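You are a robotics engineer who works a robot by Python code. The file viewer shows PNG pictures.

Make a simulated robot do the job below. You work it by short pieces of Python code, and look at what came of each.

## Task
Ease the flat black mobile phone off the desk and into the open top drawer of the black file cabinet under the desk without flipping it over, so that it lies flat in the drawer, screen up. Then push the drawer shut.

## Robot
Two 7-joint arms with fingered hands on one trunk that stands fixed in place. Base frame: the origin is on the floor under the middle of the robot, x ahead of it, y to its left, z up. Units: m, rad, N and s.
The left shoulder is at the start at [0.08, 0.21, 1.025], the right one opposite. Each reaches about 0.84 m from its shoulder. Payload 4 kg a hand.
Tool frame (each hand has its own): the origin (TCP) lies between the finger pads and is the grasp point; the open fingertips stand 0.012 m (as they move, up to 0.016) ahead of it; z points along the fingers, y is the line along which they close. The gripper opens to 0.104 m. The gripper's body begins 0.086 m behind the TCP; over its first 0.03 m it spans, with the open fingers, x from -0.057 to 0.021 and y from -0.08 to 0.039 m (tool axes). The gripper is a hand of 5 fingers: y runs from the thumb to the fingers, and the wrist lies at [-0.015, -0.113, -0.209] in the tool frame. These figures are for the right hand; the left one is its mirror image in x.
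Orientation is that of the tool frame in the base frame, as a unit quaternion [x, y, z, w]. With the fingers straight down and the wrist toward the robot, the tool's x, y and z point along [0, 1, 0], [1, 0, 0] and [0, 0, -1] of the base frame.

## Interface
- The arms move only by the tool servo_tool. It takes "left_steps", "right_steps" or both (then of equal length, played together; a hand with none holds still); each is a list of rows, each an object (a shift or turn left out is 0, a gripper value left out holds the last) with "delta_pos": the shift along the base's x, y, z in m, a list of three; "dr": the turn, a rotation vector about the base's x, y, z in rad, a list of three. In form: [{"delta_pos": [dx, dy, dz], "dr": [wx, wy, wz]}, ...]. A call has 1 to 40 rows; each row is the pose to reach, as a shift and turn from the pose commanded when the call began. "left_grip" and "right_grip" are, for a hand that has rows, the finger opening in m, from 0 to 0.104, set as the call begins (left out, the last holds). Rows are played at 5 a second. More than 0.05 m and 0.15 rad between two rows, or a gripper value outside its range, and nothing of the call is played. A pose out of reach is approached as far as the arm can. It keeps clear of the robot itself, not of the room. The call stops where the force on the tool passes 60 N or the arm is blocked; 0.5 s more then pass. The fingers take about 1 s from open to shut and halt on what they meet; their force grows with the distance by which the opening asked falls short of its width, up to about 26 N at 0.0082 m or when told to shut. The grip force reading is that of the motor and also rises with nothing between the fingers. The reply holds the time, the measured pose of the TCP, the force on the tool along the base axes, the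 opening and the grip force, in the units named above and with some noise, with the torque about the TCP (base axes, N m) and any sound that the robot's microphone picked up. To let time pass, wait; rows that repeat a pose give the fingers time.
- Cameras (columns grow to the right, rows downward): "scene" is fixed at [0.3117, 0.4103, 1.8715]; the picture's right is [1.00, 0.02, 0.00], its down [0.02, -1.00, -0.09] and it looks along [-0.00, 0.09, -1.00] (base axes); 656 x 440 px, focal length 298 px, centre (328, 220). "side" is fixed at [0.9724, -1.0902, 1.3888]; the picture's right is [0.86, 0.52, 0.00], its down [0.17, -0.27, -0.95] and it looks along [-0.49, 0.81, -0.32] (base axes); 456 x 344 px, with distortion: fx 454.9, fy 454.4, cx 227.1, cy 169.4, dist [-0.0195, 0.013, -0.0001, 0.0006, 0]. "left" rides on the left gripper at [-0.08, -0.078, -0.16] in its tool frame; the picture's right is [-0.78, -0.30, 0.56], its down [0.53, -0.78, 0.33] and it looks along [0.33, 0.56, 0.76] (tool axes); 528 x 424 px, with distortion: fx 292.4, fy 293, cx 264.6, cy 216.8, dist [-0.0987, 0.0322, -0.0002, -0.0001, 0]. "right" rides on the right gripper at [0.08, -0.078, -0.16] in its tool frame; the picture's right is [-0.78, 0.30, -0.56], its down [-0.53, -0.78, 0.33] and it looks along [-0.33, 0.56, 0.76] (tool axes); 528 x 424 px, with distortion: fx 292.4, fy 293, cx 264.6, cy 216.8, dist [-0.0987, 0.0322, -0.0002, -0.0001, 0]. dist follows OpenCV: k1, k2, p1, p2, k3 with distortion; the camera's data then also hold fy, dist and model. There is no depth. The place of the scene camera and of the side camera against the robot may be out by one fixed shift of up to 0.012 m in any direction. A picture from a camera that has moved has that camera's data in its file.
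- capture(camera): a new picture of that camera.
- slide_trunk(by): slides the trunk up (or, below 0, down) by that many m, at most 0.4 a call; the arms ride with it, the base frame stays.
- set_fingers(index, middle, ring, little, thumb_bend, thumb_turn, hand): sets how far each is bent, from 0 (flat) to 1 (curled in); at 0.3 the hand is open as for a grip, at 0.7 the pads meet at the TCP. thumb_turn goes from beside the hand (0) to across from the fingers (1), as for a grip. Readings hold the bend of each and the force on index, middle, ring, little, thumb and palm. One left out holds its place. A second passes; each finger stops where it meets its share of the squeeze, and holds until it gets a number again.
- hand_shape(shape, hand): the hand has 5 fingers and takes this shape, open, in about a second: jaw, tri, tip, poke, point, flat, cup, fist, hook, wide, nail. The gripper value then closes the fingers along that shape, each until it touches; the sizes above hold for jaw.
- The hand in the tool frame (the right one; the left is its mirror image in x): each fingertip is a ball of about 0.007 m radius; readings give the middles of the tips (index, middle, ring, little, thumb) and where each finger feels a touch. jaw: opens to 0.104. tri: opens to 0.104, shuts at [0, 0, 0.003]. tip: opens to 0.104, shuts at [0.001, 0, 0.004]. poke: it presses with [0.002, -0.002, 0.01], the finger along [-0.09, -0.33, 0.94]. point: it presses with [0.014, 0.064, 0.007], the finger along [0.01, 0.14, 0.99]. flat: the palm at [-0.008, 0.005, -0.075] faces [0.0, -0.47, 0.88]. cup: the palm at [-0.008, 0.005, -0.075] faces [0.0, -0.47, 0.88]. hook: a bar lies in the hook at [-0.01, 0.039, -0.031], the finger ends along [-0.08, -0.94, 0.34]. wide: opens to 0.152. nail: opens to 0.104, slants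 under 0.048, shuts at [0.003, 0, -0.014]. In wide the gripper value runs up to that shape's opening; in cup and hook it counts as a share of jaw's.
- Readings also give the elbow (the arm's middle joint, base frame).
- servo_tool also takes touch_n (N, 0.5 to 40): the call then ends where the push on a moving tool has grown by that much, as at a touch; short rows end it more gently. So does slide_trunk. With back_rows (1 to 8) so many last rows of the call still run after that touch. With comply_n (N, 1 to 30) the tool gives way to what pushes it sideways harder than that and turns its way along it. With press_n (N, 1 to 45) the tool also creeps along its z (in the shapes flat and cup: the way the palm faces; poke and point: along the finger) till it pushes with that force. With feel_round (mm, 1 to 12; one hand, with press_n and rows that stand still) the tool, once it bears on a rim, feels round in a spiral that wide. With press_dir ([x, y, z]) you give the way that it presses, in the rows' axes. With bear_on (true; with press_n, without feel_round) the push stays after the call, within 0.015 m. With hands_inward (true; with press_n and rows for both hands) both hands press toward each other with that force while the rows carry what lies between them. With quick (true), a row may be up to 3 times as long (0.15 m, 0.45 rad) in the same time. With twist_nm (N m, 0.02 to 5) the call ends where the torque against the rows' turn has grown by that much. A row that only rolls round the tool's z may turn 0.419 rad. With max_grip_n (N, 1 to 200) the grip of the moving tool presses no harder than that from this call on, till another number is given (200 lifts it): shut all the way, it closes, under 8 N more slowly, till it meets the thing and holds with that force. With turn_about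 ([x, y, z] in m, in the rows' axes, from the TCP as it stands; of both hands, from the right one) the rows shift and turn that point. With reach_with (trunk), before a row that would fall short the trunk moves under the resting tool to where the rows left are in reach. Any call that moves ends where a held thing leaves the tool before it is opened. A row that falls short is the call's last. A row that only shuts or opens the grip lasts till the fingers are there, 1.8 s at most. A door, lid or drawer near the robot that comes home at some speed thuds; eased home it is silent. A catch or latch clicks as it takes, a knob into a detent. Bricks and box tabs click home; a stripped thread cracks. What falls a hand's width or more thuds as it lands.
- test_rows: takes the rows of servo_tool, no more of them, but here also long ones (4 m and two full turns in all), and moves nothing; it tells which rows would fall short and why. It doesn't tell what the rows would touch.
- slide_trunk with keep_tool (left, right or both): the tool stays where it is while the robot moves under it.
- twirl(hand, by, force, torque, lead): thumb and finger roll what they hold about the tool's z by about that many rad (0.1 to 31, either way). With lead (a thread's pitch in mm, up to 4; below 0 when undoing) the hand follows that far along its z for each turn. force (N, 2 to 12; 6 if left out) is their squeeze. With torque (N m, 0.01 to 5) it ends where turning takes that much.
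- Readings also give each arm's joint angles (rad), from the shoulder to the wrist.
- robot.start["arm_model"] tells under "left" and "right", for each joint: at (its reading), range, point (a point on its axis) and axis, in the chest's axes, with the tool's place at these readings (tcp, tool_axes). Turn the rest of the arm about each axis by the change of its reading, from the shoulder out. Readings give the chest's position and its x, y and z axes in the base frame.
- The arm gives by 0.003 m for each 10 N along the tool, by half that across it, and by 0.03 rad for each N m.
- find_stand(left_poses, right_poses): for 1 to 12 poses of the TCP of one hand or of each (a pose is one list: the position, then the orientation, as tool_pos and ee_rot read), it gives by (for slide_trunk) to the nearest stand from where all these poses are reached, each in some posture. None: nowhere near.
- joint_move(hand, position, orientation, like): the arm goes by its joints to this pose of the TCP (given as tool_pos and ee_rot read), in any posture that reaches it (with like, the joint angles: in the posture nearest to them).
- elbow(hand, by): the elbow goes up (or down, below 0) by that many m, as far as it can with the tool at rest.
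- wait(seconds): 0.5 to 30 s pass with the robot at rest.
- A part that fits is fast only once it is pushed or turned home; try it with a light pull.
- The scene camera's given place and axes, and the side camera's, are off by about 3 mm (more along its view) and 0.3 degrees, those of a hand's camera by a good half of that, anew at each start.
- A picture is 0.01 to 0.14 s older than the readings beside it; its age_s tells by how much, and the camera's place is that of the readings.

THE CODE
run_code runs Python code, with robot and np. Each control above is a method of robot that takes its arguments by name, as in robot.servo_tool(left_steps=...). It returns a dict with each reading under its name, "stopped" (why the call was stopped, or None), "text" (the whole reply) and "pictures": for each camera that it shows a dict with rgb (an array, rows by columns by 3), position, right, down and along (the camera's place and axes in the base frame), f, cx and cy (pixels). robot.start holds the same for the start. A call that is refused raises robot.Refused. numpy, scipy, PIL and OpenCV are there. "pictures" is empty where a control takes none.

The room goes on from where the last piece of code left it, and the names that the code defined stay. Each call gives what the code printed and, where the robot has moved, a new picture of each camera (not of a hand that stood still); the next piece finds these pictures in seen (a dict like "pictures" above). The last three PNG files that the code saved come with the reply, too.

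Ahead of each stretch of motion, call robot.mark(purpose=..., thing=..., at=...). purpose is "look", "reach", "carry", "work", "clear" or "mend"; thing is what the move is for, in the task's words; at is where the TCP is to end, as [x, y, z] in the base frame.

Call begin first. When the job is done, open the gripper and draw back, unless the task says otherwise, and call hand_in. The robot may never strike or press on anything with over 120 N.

Request:
begin()

```text
The code runs in /workdir/runs/start0.
t: 0.0
left_tool_pos: [0.2308, 0.6622, 0.9612]
left_ee_rot: [0.707, 0.707, -0.001, 0.0]
left_contact_force: [0.4, 0.4, 0.4]
left_moment: [0.01, 0.03, 0.0]
left_grip_width: 0.1035
left_grip_force: 0.1
left_shape: jaw
left_bend: [0.3, 0.3, 0.3, 0.3, 0.3, 0.97]
left_finger forces: [0.0, 0.0, 0.0, 0.0, 0.0, 0.0]
left_fingertips: [[-0.0057, 0.0582, 0.0029], [0.0104, 0.0599, 0.0043], [0.0285, 0.0605, 0.0], [0.0433, 0.0565, -0.019], [0.0006, -0.0598, 0.002]]
left_joint angles: [1.766, 1.395, -0.513, 1.107, 1.346, -1.936, -0.775]
left_elbow: [0.0139, 0.4948, 0.9543]
right_tool_pos: [0.4282, 0.0158, 1.0342]
right_ee_rot: [0.706, 0.709, -0.002, 0.0]
right_contact_force: [-0.9, 0.5, -0.2]
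right_moment: [-0.02, 0.0, -0.02]
right_grip_width: 0.1034
right_grip_force: 0.0
right_shape: jaw
right_bend: [0.3, 0.3, 0.3, 0.3, 0.3, 0.97]
right_finger forces: [0.1, 0.1, 0.0, 0.1, 0.1, 0.0]
right_fingertips: [[0.007, 0.0577, 0.0031], [-0.011, 0.059, 0.0041], [-0.028, 0.059, 0.0002], [-0.0427, 0.0572, -0.0191], [-0.0002, -0.059, 0.0022]]
right_joint angles: [-1.176, 1.477, 0.506, 1.637, -1.258, -2.012, -0.19]
right_elbow: [0.1842, 0.0666, 0.9812]
trunk travel left (down, up): [-0.4, 0.44]
chest position: [0.0011, 0.0026, 1.0257]
chest axes: [[1.0, 0.0004, -0.0013], [-0.0004, 1.0, -0.0025], [0.0013, 0.0025, 1.0]]
at 0 s; pictures: scene, right, left, side
```

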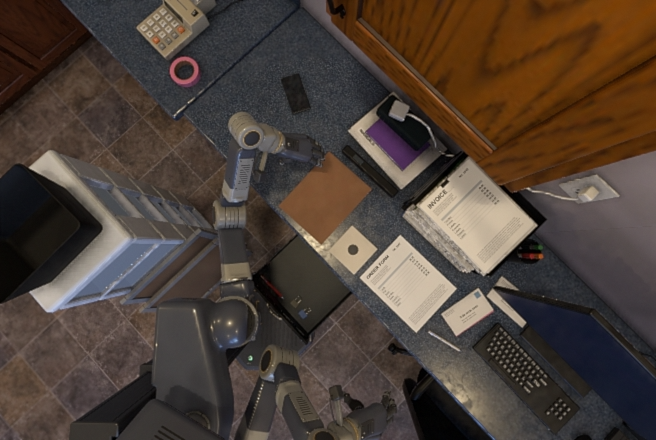

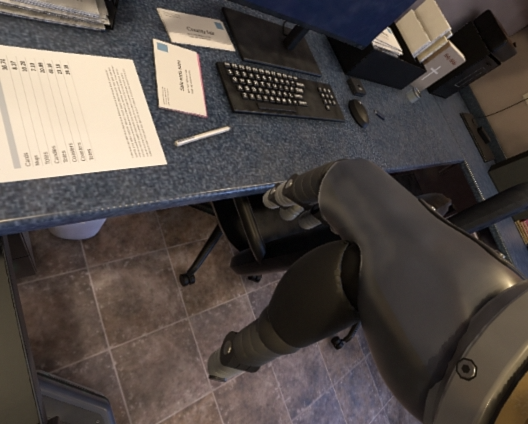

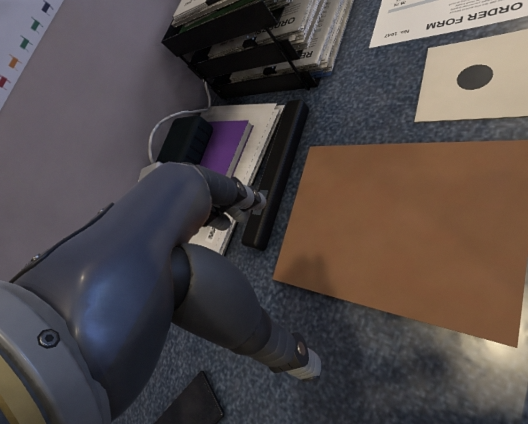

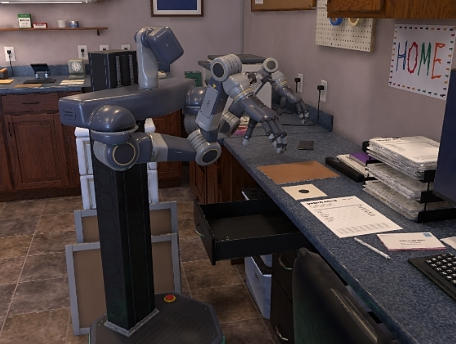

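```python
from PIL import Image
import cv2
print(robot.start.keys())
P=robot.start['pictures']
for k,v in P.items():
    print(k,{a:(b if a!='rgb' else b.shape) for a,b in v.items()})
print(robot.start['arm_model'])
def save(img,name,box=None,s=3,gam=1.0):
    a=img
    if box: a=a[box[1]:box[3],box[0]:box[2]]
    a=(255*(a/255.)**gam).astype(np.uint8)
    a=cv2.resize(a,None,fx=s,fy=s,interpolation=cv2.INTER_CUBIC)
    Image.fromarray(a).save(name)
save(P['scene']['rgb'],'a.png',(160,40,460,380),4,0.6)
save(P['side']['rgb'],'b.png',(150,100,400,344),4,0.6)
save(P['left']['rgb'],'c.png',None,2,0.7)
```

```text
dict_keys(['stopped', 'text', 't', 'left_tool_pos', 'left_ee_rot', 'left_contact_force', 'left_moment', 'left_grip_width', 'left_grip_force', 'left_shape', 'left_bend', 'left_finger forces', 'left_fingertips', 'left_joint angles', 'left_elbow', 'right_tool_pos', 'right_ee_rot', 'right_contact_force', 'right_moment', 'right_grip_width', 'right_grip_force', 'right_shape', 'right_bend', 'right_finger forces', 'right_fingertips', 'right_joint angles', 'right_elbow', 'trunk travel left (down, up)', 'chest position', 'chest axes', 'pictures', 'arm_model'])
scene {'position': array([0.3117, 0.4103, 1.8715]), 'right': array([0.9997, 0.0237, 0.    ]), 'down': array([ 0.0236, -0.9958, -0.0884]), 'along': array([-0.0021,  0.0883, -0.9961]), 'f': 298.5, 'cx': 328.0, 'cy': 220.0, 'age_s': 0.023, 'rgb': (440, 656, 3)}
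right {'position': array([0.35  , 0.096 , 1.1921]), 'right': array([ 0.2968, -0.7746,  0.5584]), 'down': array([-0.7776, -0.5355, -0.3296]), 'along': array([ 0.5544, -0.3364, -0.7613]), 'f': 292.4, 'cx': 264.6, 'cy': 216.8, 'fy': 293.0, 'dist': array([-0.0987,  0.0322, -0.0002, -0.0001,  0.    ]), 'model': 'radial', 'age_s': 0.023, 'rgb': (424, 528, 3)}
left {'position': array([0.1546, 0.5823, 1.1225]), 'right': array([-0.2977, -0.776 , -0.556 ]), 'down': array([-0.7778,  0.5349, -0.33  ]), 'along': array([ 0.5535,  0.3341, -0.7629]), 'f': 292.4, 'cx': 264.6, 'cy': 216.8, 'fy': 293.0, 'dist': array([-0.0987,  0.0322, -0.0002, -0.0001,  0.    ]), 'model': 'radial', 'age_s': 0.018, 'rgb': (424, 528, 3)}
side {'position': array([ 0.9724, -1.0902,  1.3888]), 'right': array([0.8563, 0.5165, 0.    ]), 'down': array([ 0.1657, -0.2747, -0.9471]), 'along': array([-0.4892,  0.811 , -0.3209]), 'f': 454.9, 'cx': 227.1, 'cy': 169.4, 'fy': 454.4, 'dist': array([-0.0195,  0.013 , -0.0001,  0.0006,  0.    ]), 'model': 'radial', 'age_s': 0.021, 'rgb': (344, 456, 3)}
{'left': {'at': [1.7668, 1.39417, -0.51278, 1.10671, 1.34617, -1.93627, -0.77405], 'range': [[-1.8675, 1.8675], [-1.15192, 2.16421], [-2.56563, 2.56563], [0.03491, 2.56563], [-2.86234, 2.86234], [-2.00713, 2.00713], [-3.00197, 3.00197]], 'point': [[0.0786, 0.2073, 0.0707], [0.0786, 0.2074, 0.0007], [0.0614, 0.2944, -0.0149], [0.0122, 0.4924, -0.0685], [0.0501, 0.5397, 0.0086], [0.1148, 0.6723, 0.1494], [0.157, 0.6726, 0.0936]], 'axis': [[-0.0013, -0.0025, 1.0], [0.9809, 0.1947, 0.0018], [0.1915, -0.966, 0.1735], [0.8721, 0.0863, -0.4817], [-0.317, -0.6502, -0.6905], [0.5577, -0.7167, 0.4188], [-0.6031, -0.0032, 0.7976]], 'slides': [False, False, False, False, False, False, False], 'tcp': [0.2286, 0.6582, -0.0597], 'tool_axes':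 [[-0.0001, 1.0, 0.004], [1.0, 0.0001, 0.0017], [0.0017, 0.004, -1.0]]}, 'right': {'at': [-1.17583, 1.47742, 0.50632, 1.63799, -1.25786, -2.01167, -0.19111], 'range': [[-1.8675, 1.8675], [-1.15192, 2.16421], [-2.56563, 2.56563], [0.03491, 2.56563], [-2.86234, 2.86234], [-2.00713, 2.00713], [-3.00197, 3.00197]], 'point': [[0.0786, -0.2127, 0.0697], [0.0786, -0.2126, -0.0003], [0.1131, -0.1298, -0.0085], [0.1841, 0.0655, -0.0449], [0.2191, 0.0305, 0.0397], [0.3111, -0.0052, 0.2183], [0.3533, -0.005, 0.1624]], 'axis': [[0.0013, 0.0025, -1.0], [0.923, -0.3848, 0.0003], [0.3833, 0.9192, -0.0905], [0.7904, -0.3771, -0.4828], [0.4511, -0.1749, 0.8752], [-0.151, -0.9814, -0.1184], [0.6031, 0.0034, -0.7977]], 'slides': [False, False, False, False, False, False, False], 'tcp': [0.4249, 0.0107, 0.0093], 'tool_axes': [[-0.0006, 1.0, 0.0039], [1.0, 0.0005, 0.0016], [0.0016, 0.0039, -1.0]]}}
at 0 s; pictures: a.png, b.png, c.png
```

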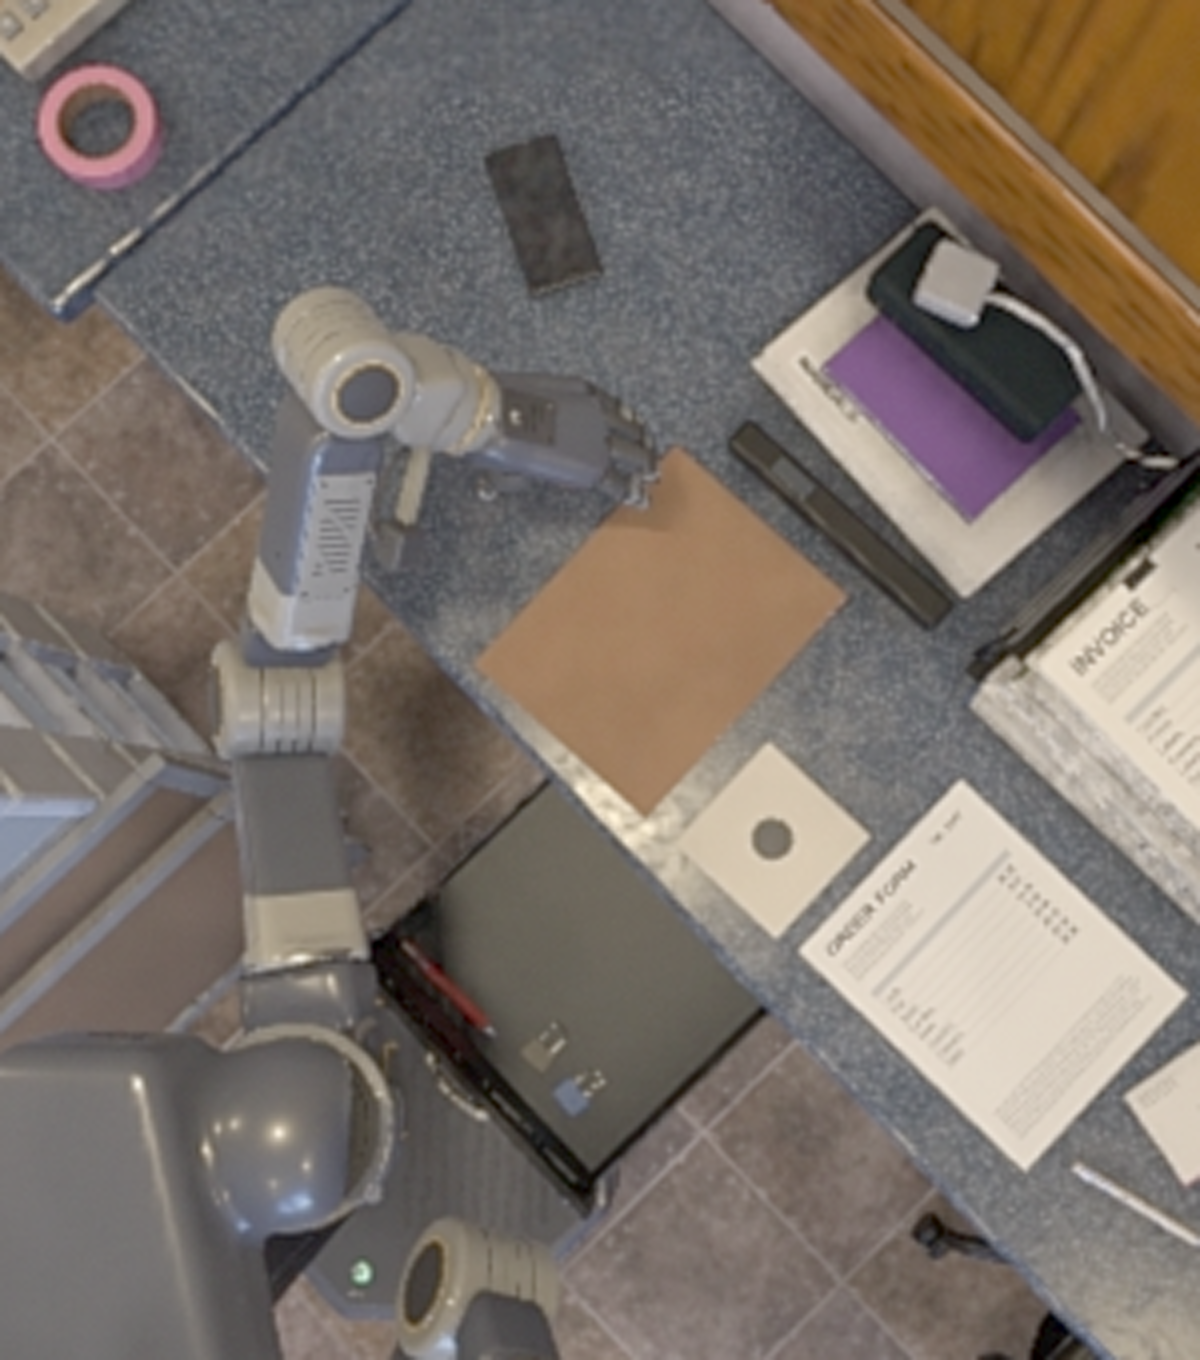

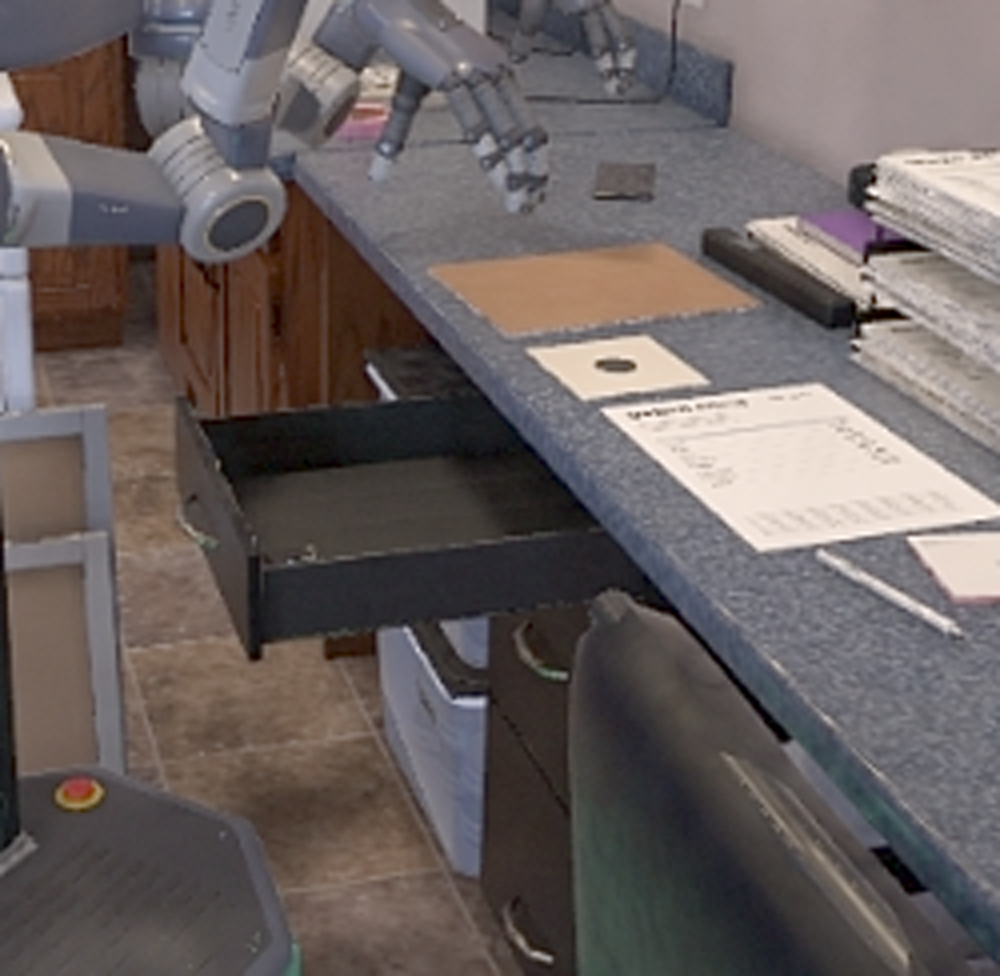

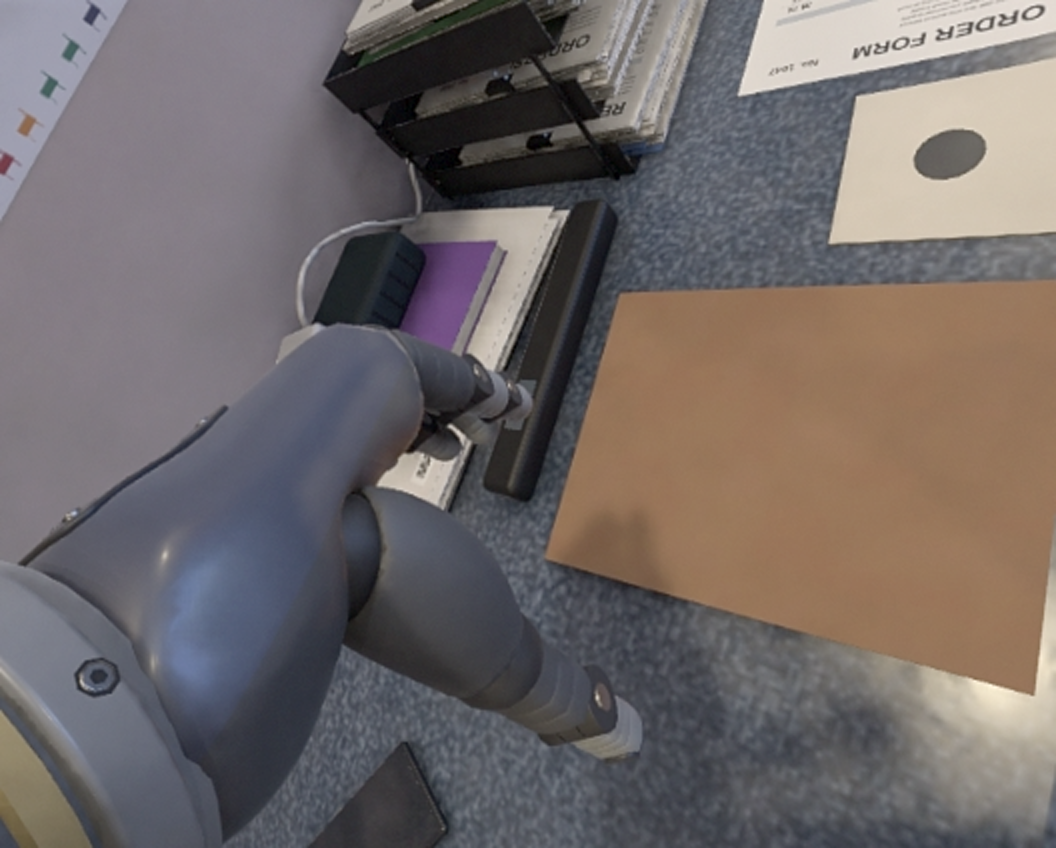

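```python
def ray(c,uv):
    u,v=uv
    if 'dist' in c:
        K=np.array([[c['f'],0,c['cx']],[0,c.get('fy',c['f']),c['cy']],[0,0,1.]])
        p=cv2.undistortPoints(np.array([[[u,v]]],float),K,np.array(c['dist'],float))[0,0]
    else:
        p=np.array([(u-c['cx'])/c['f'],(v-c['cy'])/c['f']])
    d=p[0]*np.array(c['right'])+p[1]*np.array(c['down'])+np.array(c['along'])
    return np.array(c['position']),d/np.linalg.norm(d)
def atz(c,uv,z):
    o,d=ray(c,uv); return o+d*(z-o[2])/d[2]
def tri(*obs):
    A=np.zeros((3,3));b=np.zeros(3);rs=[]
    for c,uv in obs:
        o,d=ray(c,uv);M=np.eye(3)-np.outer(d,d);A+=M;b+=M@o;rs.append((o,M))
    p=np.linalg.solve(A,b)
    return p,[round(float(np.linalg.norm(M@(p-o))),4) for o,M in rs]
def proj(c,p):
    q=np.array(p,float)-c['position']
    x,y,z=q@c['right'],q@c['down'],q@c['along']
    x/=z;y/=z
    if 'dist' in c:
        k1,k2,p1,p2,k3=c['dist'];r2=x*x+y*y;s=1+k1*r2+k2*r2*r2+k3*r2**3
        x,y=x*s+2*p1*x*y+p2*(r2+2*x*x),y*s+p1*(r2+2*y*y)+2*p2*x*y
    return np.array([c['cx']+c['f']*x,c['cy']+c.get('fy',c['f'])*y])
np.set_printoptions(precision=4,suppress=True)
S,D,L=P['scene'],P['side'],P['left']
sa=lambda x,y:(160+(x+.5)/4-.5,40+(y+.5)/4-.5)
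sb=lambda x,y:(150+(x+.5)/4-.5,100+(y+.5)/4-.5)
sc=lambda x,y:((x+.5)/2-.5,(y+.5)/2-.5)
print('folder')
print(tri((S,sa(677,447)),(D,sb(664,243)),(L,sc(547,559))))
print(tri((S,sa(848,598)),(D,sb(759,305)),(L,sc(620,294))))
print(tri((S,sa(476,662)),(D,sb(428,269)),(L,sc(1034,694))))
print(tri((S,sa(645,817)),(D,sb(503,335))))
print('cd',tri((S,sa(771,838)),(D,sb(615,365)),(L,sc(950,154))))
print(tri((S,sa(871,836)),(D,sb(711,383)),(L,sc(829,244))))
print('form',tri((S,sa(961,780)),(D,sb(820,383)),(L,sc(738,96))))
print(tri((S,sa(1026,1170)),(D,sb(760,550))))
print('phone')
print(tri((S,sa(602,270)),(D,sb(654,198)),(L,sc(404,744))))
print(tri((S,sa(533,294)),(D,sb(594,196)),(L,sc(446,828))))
print(tri((S,sa(485,157)),(D,sb(598,165))))
print(tri((S,sa(555,135)),(D,sb(655,165))))
save(P['scene']['rgb'],'a.png',(270,65,325,125),16,0.6)
save(P['scene']['rgb'],'b.png',(240,220,370,360),8,0.45)
save(P['side']['rgb'],'c.png',(180,180,330,290),8,0.45)
```

```text
folder
(array([0.31  , 0.7624, 0.7763]), [0.0051, 0.0043, 0.0061])
(array([0.4681, 0.6233, 0.7759]), [0.0032, 0.0005, 0.003])
(array([0.1287, 0.5542, 0.7767]), [0.005, 0.0014, 0.0047])
(array([0.2832, 0.4182, 0.7733]), [0.0024, 0.0024])
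cd (array([0.4019, 0.4016, 0.7725]), [0.0013, 0.001, 0.0014])
(array([0.4746, 0.4429, 0.7294]), [0.044, 0.0253, 0.0468])
form (array([0.5758, 0.4582, 0.7693]), [0.0019, 0.0027, 0.0039])
(array([0.6346, 0.1119, 0.77  ]), [0.0002, 0.0002])
phone
(array([0.2356, 0.9326, 0.774 ]), [0.0071, 0.0031, 0.0085])
(array([0.1703, 0.9075, 0.7737]), [0.0069, 0.0018, 0.0081])
(array([0.1157, 1.0493, 0.774 ]), [0.0009, 0.0009])
(array([0.1838, 1.0709, 0.7785]), [0.0018, 0.0018])
at 0 s; pictures: a.png, b.png, c.png
```

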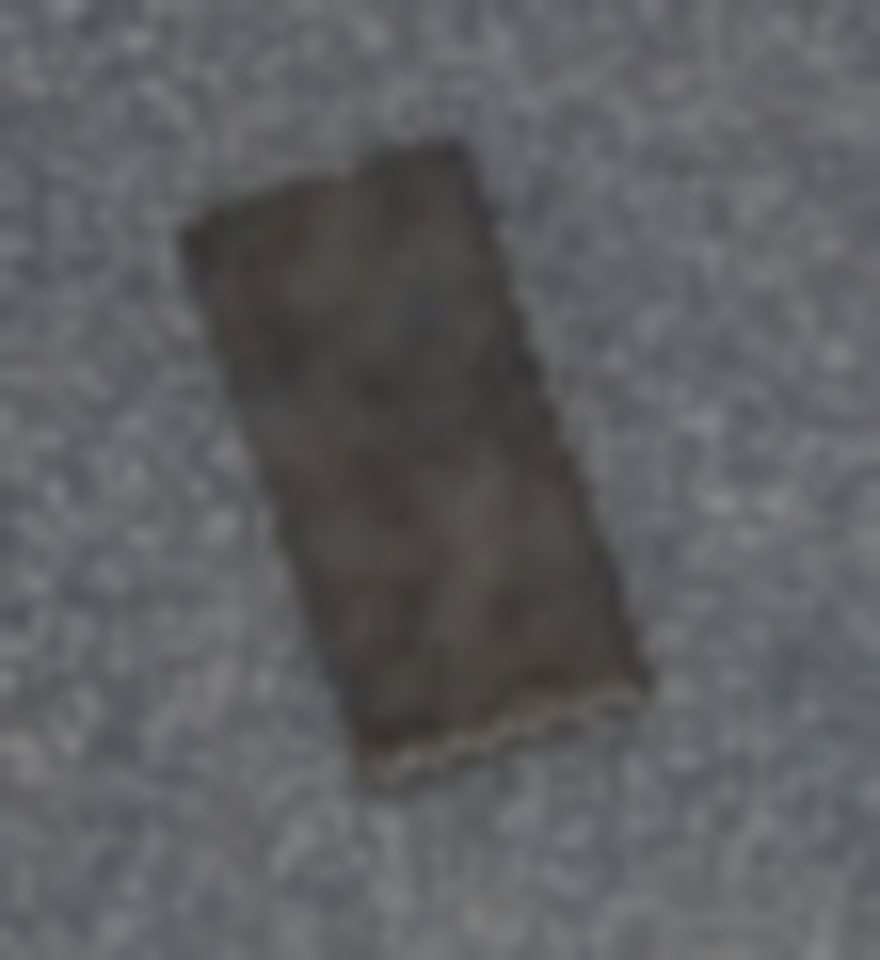

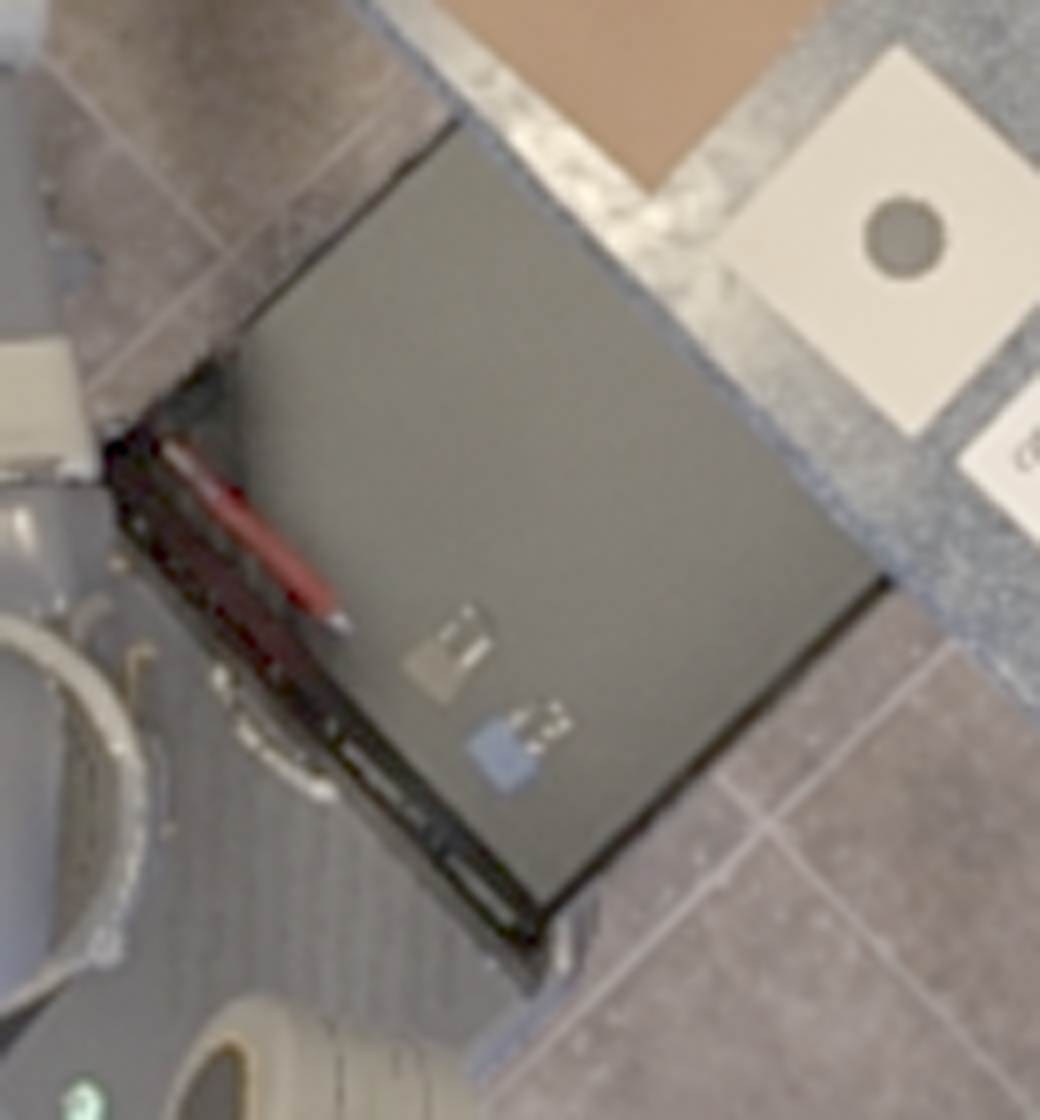

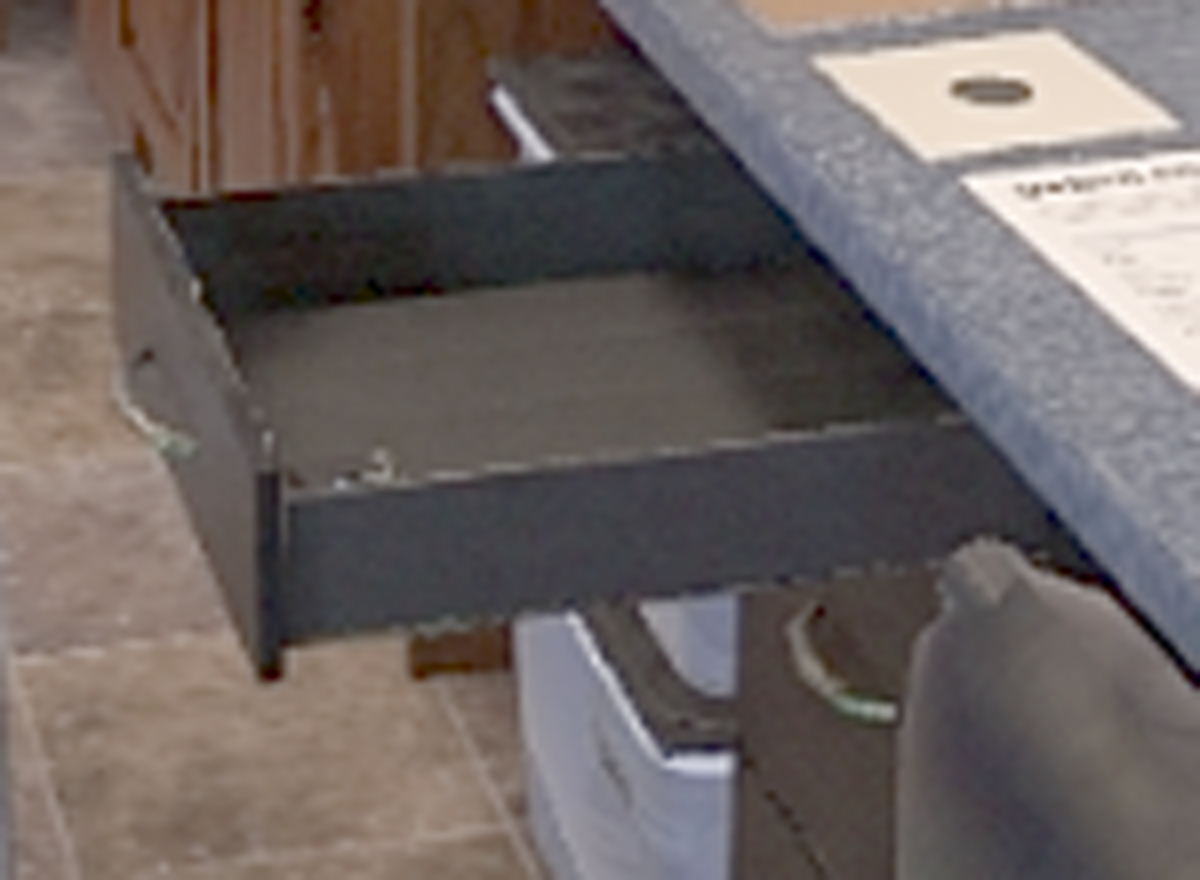

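```python
s8=lambda x,y:(240+(x+.5)/8-.5,220+(y+.5)/8-.5)
d8=lambda x,y:(180+(x+.5)/8-.5,180+(y+.5)/8-.5)
s16=lambda x,y:(270+(x+.5)/16-.5,65+(y+.5)/16-.5)
print('front top right',tri((S,s8(535,985)),(D,d8(268,470))))
print('front top right',tri((S,s8(535,950)),(D,d8(268,470))))
print('front top left',tri((S,s8(100,480)),(D,d8(122,155))))
print('side top right-front',tri((S,s8(545,915)),(D,d8(288,497))))
print('clip',tri((S,s8(555,720)),(D,d8(378,462))))
print('handle',tri((S,s8(270,770)),(D,d8(140,420))))
for z in (0.66,0.68,0.7):
    print(z,'right wall',atz(S,s8(545,915),z),atz(S,s8(888,580),z),atz(D,d8(288,497),z),atz(D,d8(955,415),z))
    print(z,'left wall',atz(S,s8(245,330),z),atz(S,s8(460,122),z),atz(D,d8(165,203),z),atz(D,d8(715,148),z))
for z in (0.56,0.58,0.6,0.62):
    print(z,'floor left',atz(D,d8(235,322),z),atz(D,d8(650,272),z),atz(S,s8(245,330),z),atz(S,s8(460,122),z))
print('desk edge')
for uv in [(100,298),(260,470),(370,585),(550,770),(770,1005),(1080,1335)]:
    print(atz(S,sa(*uv),0.77))
for uv in [(300,170),(430,315),(600,500),(800,700),(990,920)]:
    print(atz(D,sb(*uv),0.77))
print('phone')
ph=[atz(S,s16(*uv),0.778) for uv in [(175,228),(462,135),(657,680),(358,770)]]
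print(np.array(ph), np.mean(ph,0))
for i in range(4): 
    d=ph[(i+1)%4]-ph[i];print(np.linalg.norm(d),np.degrees(np.arctan2(d[1],d[0])))
print(atz(L,sc(404,744),0.778),atz(L,sc(446,828),0.778))
save(P['side']['rgb'],'a.png',(285,130,330,160),20,0.6)
save(P['left']['rgb'],'b.png',(130,350,250,424),8,0.6)
save(P['right']['rgb'],'c.png',None,2,0.6)
```

```text
front top right (array([0.237 , 0.0409, 0.6913]), [0.0009, 0.0009])
front top right (array([0.233 , 0.0533, 0.684 ]), [0.0044, 0.0044])
front top left (array([0.0126, 0.2712, 0.7002]), [0.0091, 0.0091])
side top right-front (array([0.2359, 0.0647, 0.667 ]), [0.0048, 0.0048])
clip (array([0.2328, 0.1514, 0.6438]), [0.0092, 0.0092])
handle (array([0.103 , 0.1302, 0.6429]), [0.0049, 0.0049])
0.66 right wall [0.2398 0.0651 0.66  ] [0.406  0.2313 0.66  ] [0.2236 0.0751 0.66  ] [0.4362 0.2937 0.66  ]
0.66 left wall [0.0804 0.3473 0.66  ] [0.1851 0.4544 0.66  ] [0.0002 0.3101 0.66  ] [0.2066 0.5203 0.66  ]
0.68 right wall [0.241  0.0708 0.68  ] [0.4044 0.2343 0.68  ] [0.2442 0.0431 0.68  ] [0.451  0.2558 0.68  ]
0.68 left wall [0.0842 0.3483 0.68  ] [0.1872 0.4537 0.68  ] [0.0269 0.2717 0.68  ] [0.2276 0.4761 0.68  ]
0.7 right wall [0.2422 0.0765 0.7   ] [0.4028 0.2372 0.7   ] [0.2647 0.0112 0.7   ] [0.4657 0.2178 0.7   ]
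0.7 left wall [0.088  0.3494 0.7   ] [0.1893 0.453  0.7   ] [0.0535 0.2333 0.7   ] [0.2486 0.4319 0.7   ]
0.56 floor left [-0.0101  0.3881  0.56  ] [0.1503 0.5607 0.56  ] [0.0613 0.3421 0.56  ] [0.1747 0.4581 0.56  ]
0.58 floor left [0.0136 0.3525 0.58  ] [0.1701 0.5208 0.58  ] [0.0651 0.3431 0.58  ] [0.1768 0.4573 0.58  ]
0.6 floor left [0.0373 0.3168 0.6   ] [0.19  0.481 0.6  ] [0.0689 0.3442 0.6   ] [0.1788 0.4566 0.6   ]
0.62 floor left [0.061  0.2811 0.62  ] [0.2098 0.4411 0.62  ] [0.0728 0.3452 0.62  ] [0.1809 0.4559 0.62  ]
desk edge
[-0.2485  0.9014  0.77  ]
[-0.0864  0.7369  0.77  ]
[0.0225 0.6294 0.77  ]
[0.1965 0.4603 0.77  ]
[0.403  0.2519 0.77  ]
[ 0.6823 -0.0289  0.77  ]
[-0.2083  0.8424  0.77  ]
[0.19   0.4398 0.77  ]
[0.5006 0.1301 0.77  ]
[ 0.7209 -0.0755  0.77  ]
[ 0.8693 -0.2344  0.77  ]
phone
[[0.1141 1.047  0.778 ]
 [0.1822 1.072  0.778 ]
 [0.2329 0.9371 0.778 ]
 [0.1626 0.9133 0.778 ]] [0.173  0.9924 0.778 ]
0.07253894065121916 20.197956524222537
0.1441552800971115 -69.3737045877577
0.07427112860686762 -161.25165356841774
0.14227375592383854 109.94394948216234
[0.2366 0.9177 0.778 ] [0.1742 0.8943 0.778 ]
at 0 s; pictures: a.png, b.png, c.png
```

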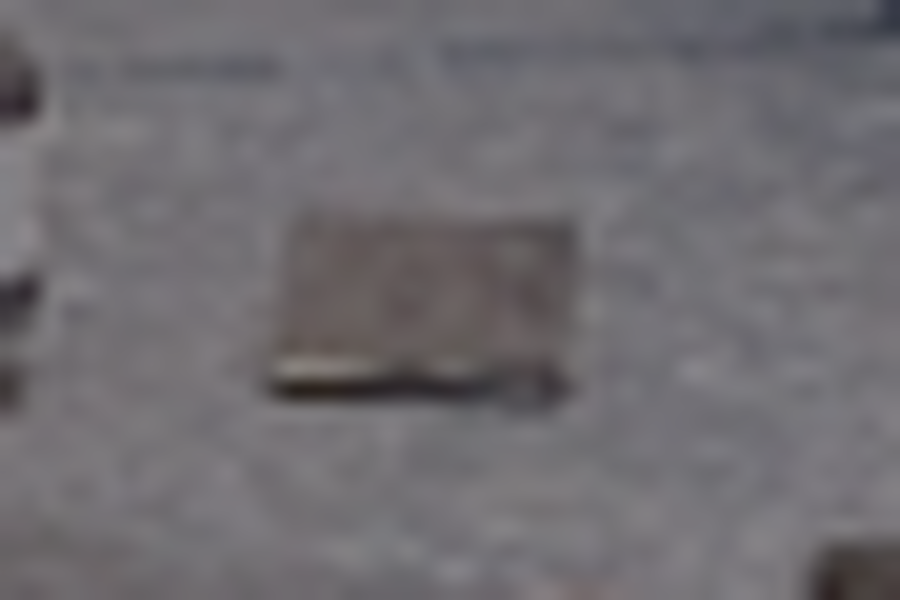

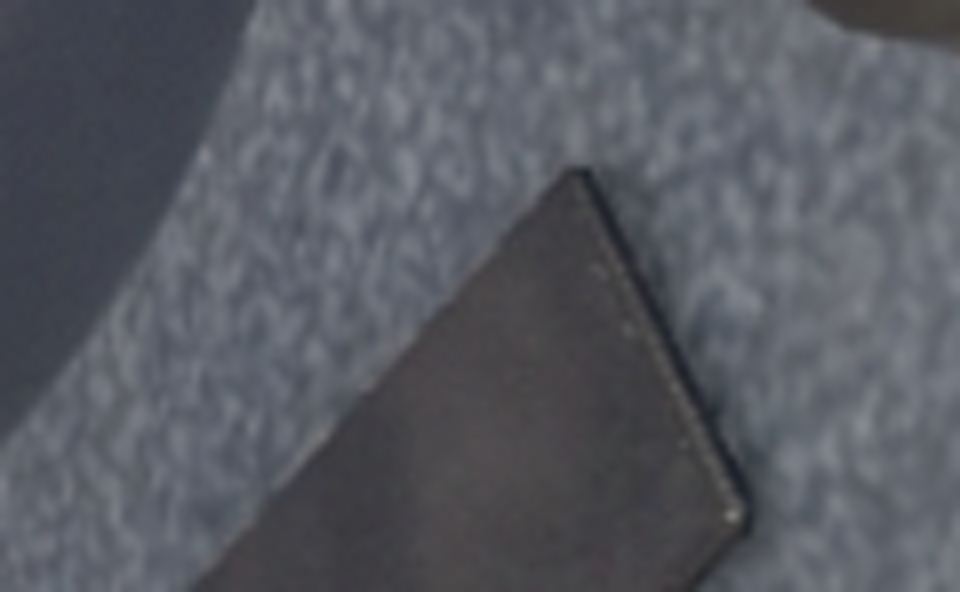

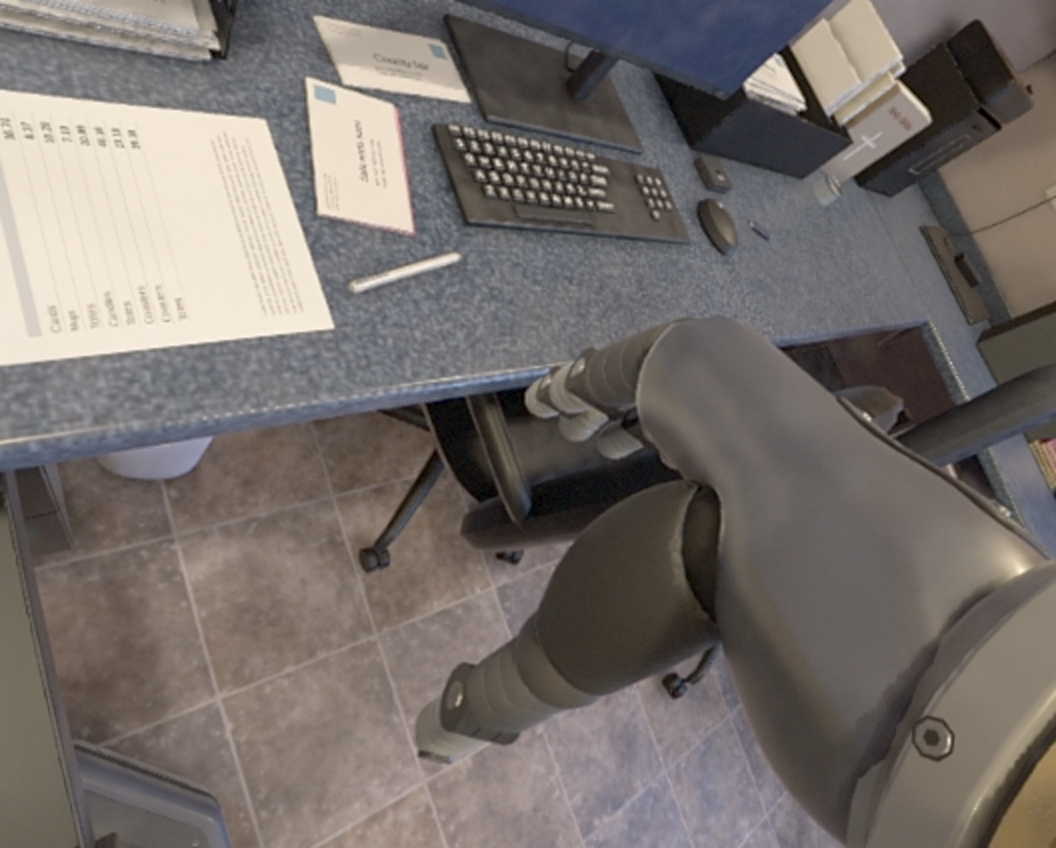

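```python
from scipy.spatial.transform import Rotation as Rot, Slerp
from scipy.optimize import least_squares
AM=robot.start['arm_model']
def fk(hand,q,chest=np.array([0.0011,0.0026,1.0257]),CA=np.array(robot.start['chest axes'])):
    m=AM[hand];R=np.eye(3);t=np.zeros(3);pts=[]
    for i in range(7):
        p=np.array(m['point'][i]);a=np.array(m['axis'][i]);a=a/np.linalg.norm(a)
        pts.append(R@p+t)
        Ri=Rot.from_rotvec(a*(q[i]-m['at'][i])).as_matrix()
        t=R@(p-Ri@p)+t;R=R@Ri
    tcp=R@np.array(m['tcp'])+t;ax=R@np.array(m['tool_axes']).T
    C=CA.T
    return C@tcp+chest,C@ax,np.array([C@p+chest for p in pts])
print(fk('left',robot.start['left_joint angles']))
def ori(yaw,ty=0,tx=0):
    # yaw: heading of tool y; ty: fingers lean toward tool +x; tx: fingers lean toward tool +y
    R0=np.array([[0,1,0],[1,0,0],[0,0,-1.]]).T
    return Rot.from_euler('z',yaw,degrees=True)*Rot.from_matrix(R0)*Rot.from_euler('y',ty,degrees=True)*Rot.from_euler('x',-tx,degrees=True)
print(ori(20,45).as_matrix())
def uv(u,v,z): return np.array([(u+v)/2**.5,(u-v)/2**.5,z])
def touv(p): return np.array([(p[0]+p[1])/2**.5,(p[0]-p[1])/2**.5,p[2]])
def pose(p,R): return list(map(float,p))+list(map(float,R.as_quat()))
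def rows_to(p0,R0,ps):
    return [{'delta_pos':list(map(float,np.array(p)-p0)),'dr':list(map(float,(R*R0.inv()).as_rotvec()))} for p,R in ps]
p0=np.array(robot.start['left_tool_pos']);R0=Rot.from_quat(robot.start['left_ee_rot'])
for yaw in (0,-20,-45):
    r=robot.test_rows(left_steps=rows_to(p0,R0,[((0.19,0.92,0.84),ori(20,45)),((0.19,0.945,0.787),ori(20,45)),((0.135,0.74,0.787),ori(10,30)),((0.125,0.78,0.81),ori(10)),((0.125,0.78,0.785),ori(10)),((0.125,0.78,0.83),ori(10)),(uv(0.36,-0.04,0.83),ori(yaw)),(uv(0.36,-0.04,0.605),ori(yaw))]))
    print(yaw,r['text'])
```

```text
(array([0.2297, 0.6607, 0.9644]), array([[ 0.001 ,  1.    ,  0.0001],
       [ 1.    , -0.001 ,  0.0033],
       [ 0.0033,  0.0001, -1.    ]]), array([[0.0797, 0.2101, 1.0958],
       [0.0796, 0.21  , 1.0258],
       [0.0624, 0.297 , 1.0101],
       [0.0132, 0.4949, 0.9562],
       [0.0513, 0.5423, 1.0332],
       [0.1163, 0.6751, 1.1737],
       [0.1584, 0.6753, 1.1178]]))
[[-0.2418  0.9397 -0.2418]
 [ 0.6645  0.342   0.6645]
 [ 0.7071  0.     -0.7071]]
0 left hand would fall short: row 7, 8 (row 7: joint 1, 6 at its end (1 is at the shoulder); short by 0.358 m and 0.122 rad; another posture of the arm reaches the last pose; with reach_with the robot looks for a place from which the rows are in reach)
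left fingertips at the last pose, as now bent (base frame): [[0.284, 0.277, 0.603], [0.285, 0.294, 0.602], [0.286, 0.311, 0.606], [0.283, 0.325, 0.625], [0.167, 0.282, 0.604]]
-20 left hand would fall short: row 7, 8 (row 7: joint 1, 6 at its end (1 is at the shoulder); short by 0.371 m and 0.384 rad; another posture of the arm reaches the last pose; with reach_with the robot looks for a place from which the rows are in reach)
left fingertips at the last pose, as now bent (base frame): [[0.278, 0.257, 0.603], [0.285, 0.273, 0.602], [0.292, 0.288, 0.606], [0.294, 0.303, 0.625], [0.17, 0.303, 0.604]]
-45 left hand would fall short: row 7, 8 (row 7: joint 1, 6 at its end (1 is at the shoulder); short by 0.384 m and 0.733 rad; another posture of the arm reaches the last pose; with reach_with the robot looks for a place from which the rows are in reach)
left fingertips at the last pose, as now bent (base frame): [[0.262, 0.237, 0.603], [0.275, 0.249, 0.602], [0.288, 0.26, 0.606], [0.296, 0.273, 0.625], [0.184, 0.324, 0.604]]
at 0 s; pictures: scene, side
```

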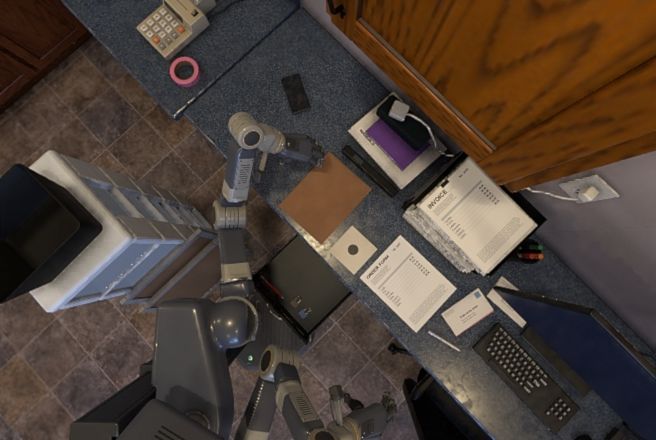

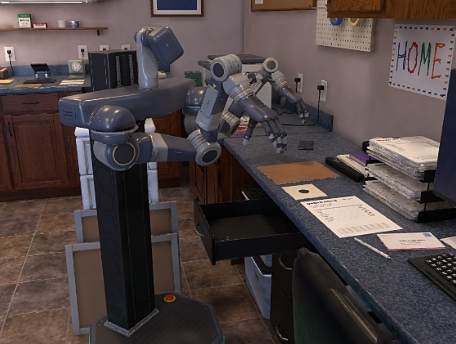

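```python
def ik(hand,p,R,q0,cz=1.0257,w=0.02,elb=None):
    rg=np.array(AM[hand]['range']);ch=np.array([0.0011,0.0026,cz]);Rm=R.as_matrix()
    def f(q):
        t,A,pts=fk(hand,q,ch)
        e=[(t-p)*10,Rot.from_matrix(A@Rm.T).as_rotvec()*3,w*(q-q0)]
        if elb is not None: e.append(0.3*(pts[3]-elb))
        return np.concatenate(e)
    s=least_squares(f,np.clip(q0,rg[:,0]+1e-3,rg[:,1]-1e-3),bounds=(rg[:,0],rg[:,1]),max_nfev=60)
    t,A,pts=fk(hand,s.x,ch)
    return s.x,np.linalg.norm(t-p),np.linalg.norm(Rot.from_matrix(A@Rm.T).as_rotvec()),pts
rng=np.random.default_rng(0)
def sols(hand,p,R,cz,n=14):
    rg=np.array(AM[hand]['range']);out=[]
    for i in range(n):
        q0=rng.uniform(rg[:,0],rg[:,1])*0.7
        q,e,a,pts=ik(hand,p,R,q0,cz,w=0.003)
        if e<0.002 and a<0.01: out.append((min(np.min(q-rg[:,0]),np.min(rg[:,1]-q)),q,pts[3]))
    out.sort(key=lambda x:-x[0]);return out
import time
t0=time.time()
for cz in (1.025,1.2):
  for yaw in (20,-10,-45,-80):
    print('cz',cz,'yaw',yaw)
    for m,q,e in sols('left',uv(0.36,-0.04,0.605),ori(yaw),cz,10)[:4]: print('   ',round(m,2),q.round(2),e.round(2))
print(time.time()-t0)
for yaw in (20,-10,-45,-80):
    print(yaw,robot.find_stand(left_poses=[pose(uv(0.36,-0.04,0.605),ori(yaw)),pose(uv(0.36,-0.04,0.82),ori(yaw))])['text'])
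```

```text
cz 1.025 yaw 20
    0.3 [ 0.92 -0.86  0.01  2.26  0.44 -0.89 -0.76] [-0.07  0.02  0.84]
    0.29 [ 0.87 -0.86  0.02  2.26  0.43 -0.88 -0.72] [-0.07  0.03  0.84]
    0.21 [ 1.27 -0.87 -0.1   2.26 -2.66  1.01  2.09] [ 0.01 -0.02  0.85]
    0.12 [ 0.73 -0.86  0.06  2.26 -2.75  0.83  2.55] [-0.1   0.05  0.84]
cz 1.025 yaw -10
    0.38 [ 0.22 -0.77  0.47  2.19 -2.31  1.05  2.21] [-0.13  0.15  0.82]
    0.38 [ 0.42 -0.71  0.4   2.19  0.8  -1.16 -1.05] [-0.11  0.12  0.81]
    0.35 [ 0.13 -0.8   0.5   2.19  0.84 -1.   -0.88] [-0.15  0.17  0.83]
    0.17 [-0.25 -0.98  0.56  2.19  0.82 -0.74 -0.57] [-0.17  0.26  0.87]
cz 1.025 yaw -45
    0.52 [-0.13 -0.59  0.81  2.05  1.05 -1.48 -1.37] [-0.1   0.22  0.78]
    0.48 [-0.25 -0.67  0.85  2.05 -2.04  1.38  1.82] [-0.11  0.24  0.8 ]
    0.4 [ 0.09 -0.48  0.72  2.05  0.96 -1.61 -1.46] [-0.07  0.18  0.77]
    0.35 [ 0.2  -0.44  0.65  2.05 -2.23  1.66  1.64] [-0.06  0.17  0.76]
cz 1.025 yaw -80
    0.37 [-0.85 -0.78  1.11  1.9   1.33 -1.51 -1.6 ] [-0.08  0.36  0.82]
    0.09 [-0.18  1.15  2.19  1.9  -1.07 -1.83  2.91] [0.35 0.14 0.91]
    0.05 [ 0.23  1.56  2.52  1.9   1.65  1.28 -0.39] [0.37 0.27 1.04]
    0.03 [ 0.25  1.57  2.54  1.9   1.63  1.25 -0.39] [0.37 0.27 1.04]
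cz 1.2 yaw 20
    0.51 [ 0.86 -0.65  0.02  1.6   0.73 -0.48 -1.1 ] [-0.05  0.06  0.97]
    0.5 [ 1.22 -0.65 -0.06  1.6  -2.37  0.63  1.74] [0.01 0.03 0.97]
    0.49 [ 1.34 -0.65 -0.08  1.6  -2.37  0.68  1.66] [0.03 0.02 0.97]
    0.48 [ 0.29 -0.67  0.13  1.6   0.32 -0.29 -0.29] [-0.11  0.15  0.98]
cz 1.2 yaw -10
    0.66 [ 1.02 -0.49  0.09  1.54  0.8  -1.   -1.7 ] [-0.    0.07  0.94]
    0.58 [ 0.32 -0.57  0.33  1.54  0.98 -0.72 -1.4 ] [-0.09  0.15  0.96]
    0.56 [ 0.21 -0.59  0.35  1.54 -2.14  0.67  1.79] [-0.1   0.16  0.96]
    0.48 [-0.16 -0.68  0.41  1.54  1.06 -0.47 -1.13] [-0.12  0.23  0.98]
cz 1.2 yaw -45
    0.74 [ 0.03 -0.41  0.61  1.43  0.97 -1.17 -1.82] [-0.05  0.19  0.93]
    0.74 [ 0.02 -0.41  0.62  1.43  0.98 -1.16 -1.81] [-0.06  0.2   0.93]
    0.71 [-0.07 -0.44  0.64  1.43  1.01 -1.13 -1.79] [-0.06  0.21  0.94]
    0.43 [-0.71 -0.72  0.67  1.43  1.42 -0.71 -1.6 ] [-0.09  0.34  0.99]
cz 1.2 yaw -80
    0.61 [-0.66 -0.39  1.02  1.31  0.99 -1.39 -2.08] [-0.03  0.27  0.93]
    0.56 [-0.94 -0.59  0.96  1.31  1.27 -1.18 -1.98] [-0.04  0.34  0.96]
    0.44 [-0.18 -0.19  0.87  1.31  0.69 -1.57 -2.24] [0.01 0.21 0.91]
    0.32 [ 1.43 -0.12 -0.43  1.31  0.38 -1.69 -2.44] [0.06 0.16 0.9 ]
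5.3560450077056885
20 by: 0.2
-10 by: 0.2
-45 by: 0.0
-80 by: 0.0
at 0 s; pictures: scene, side
```

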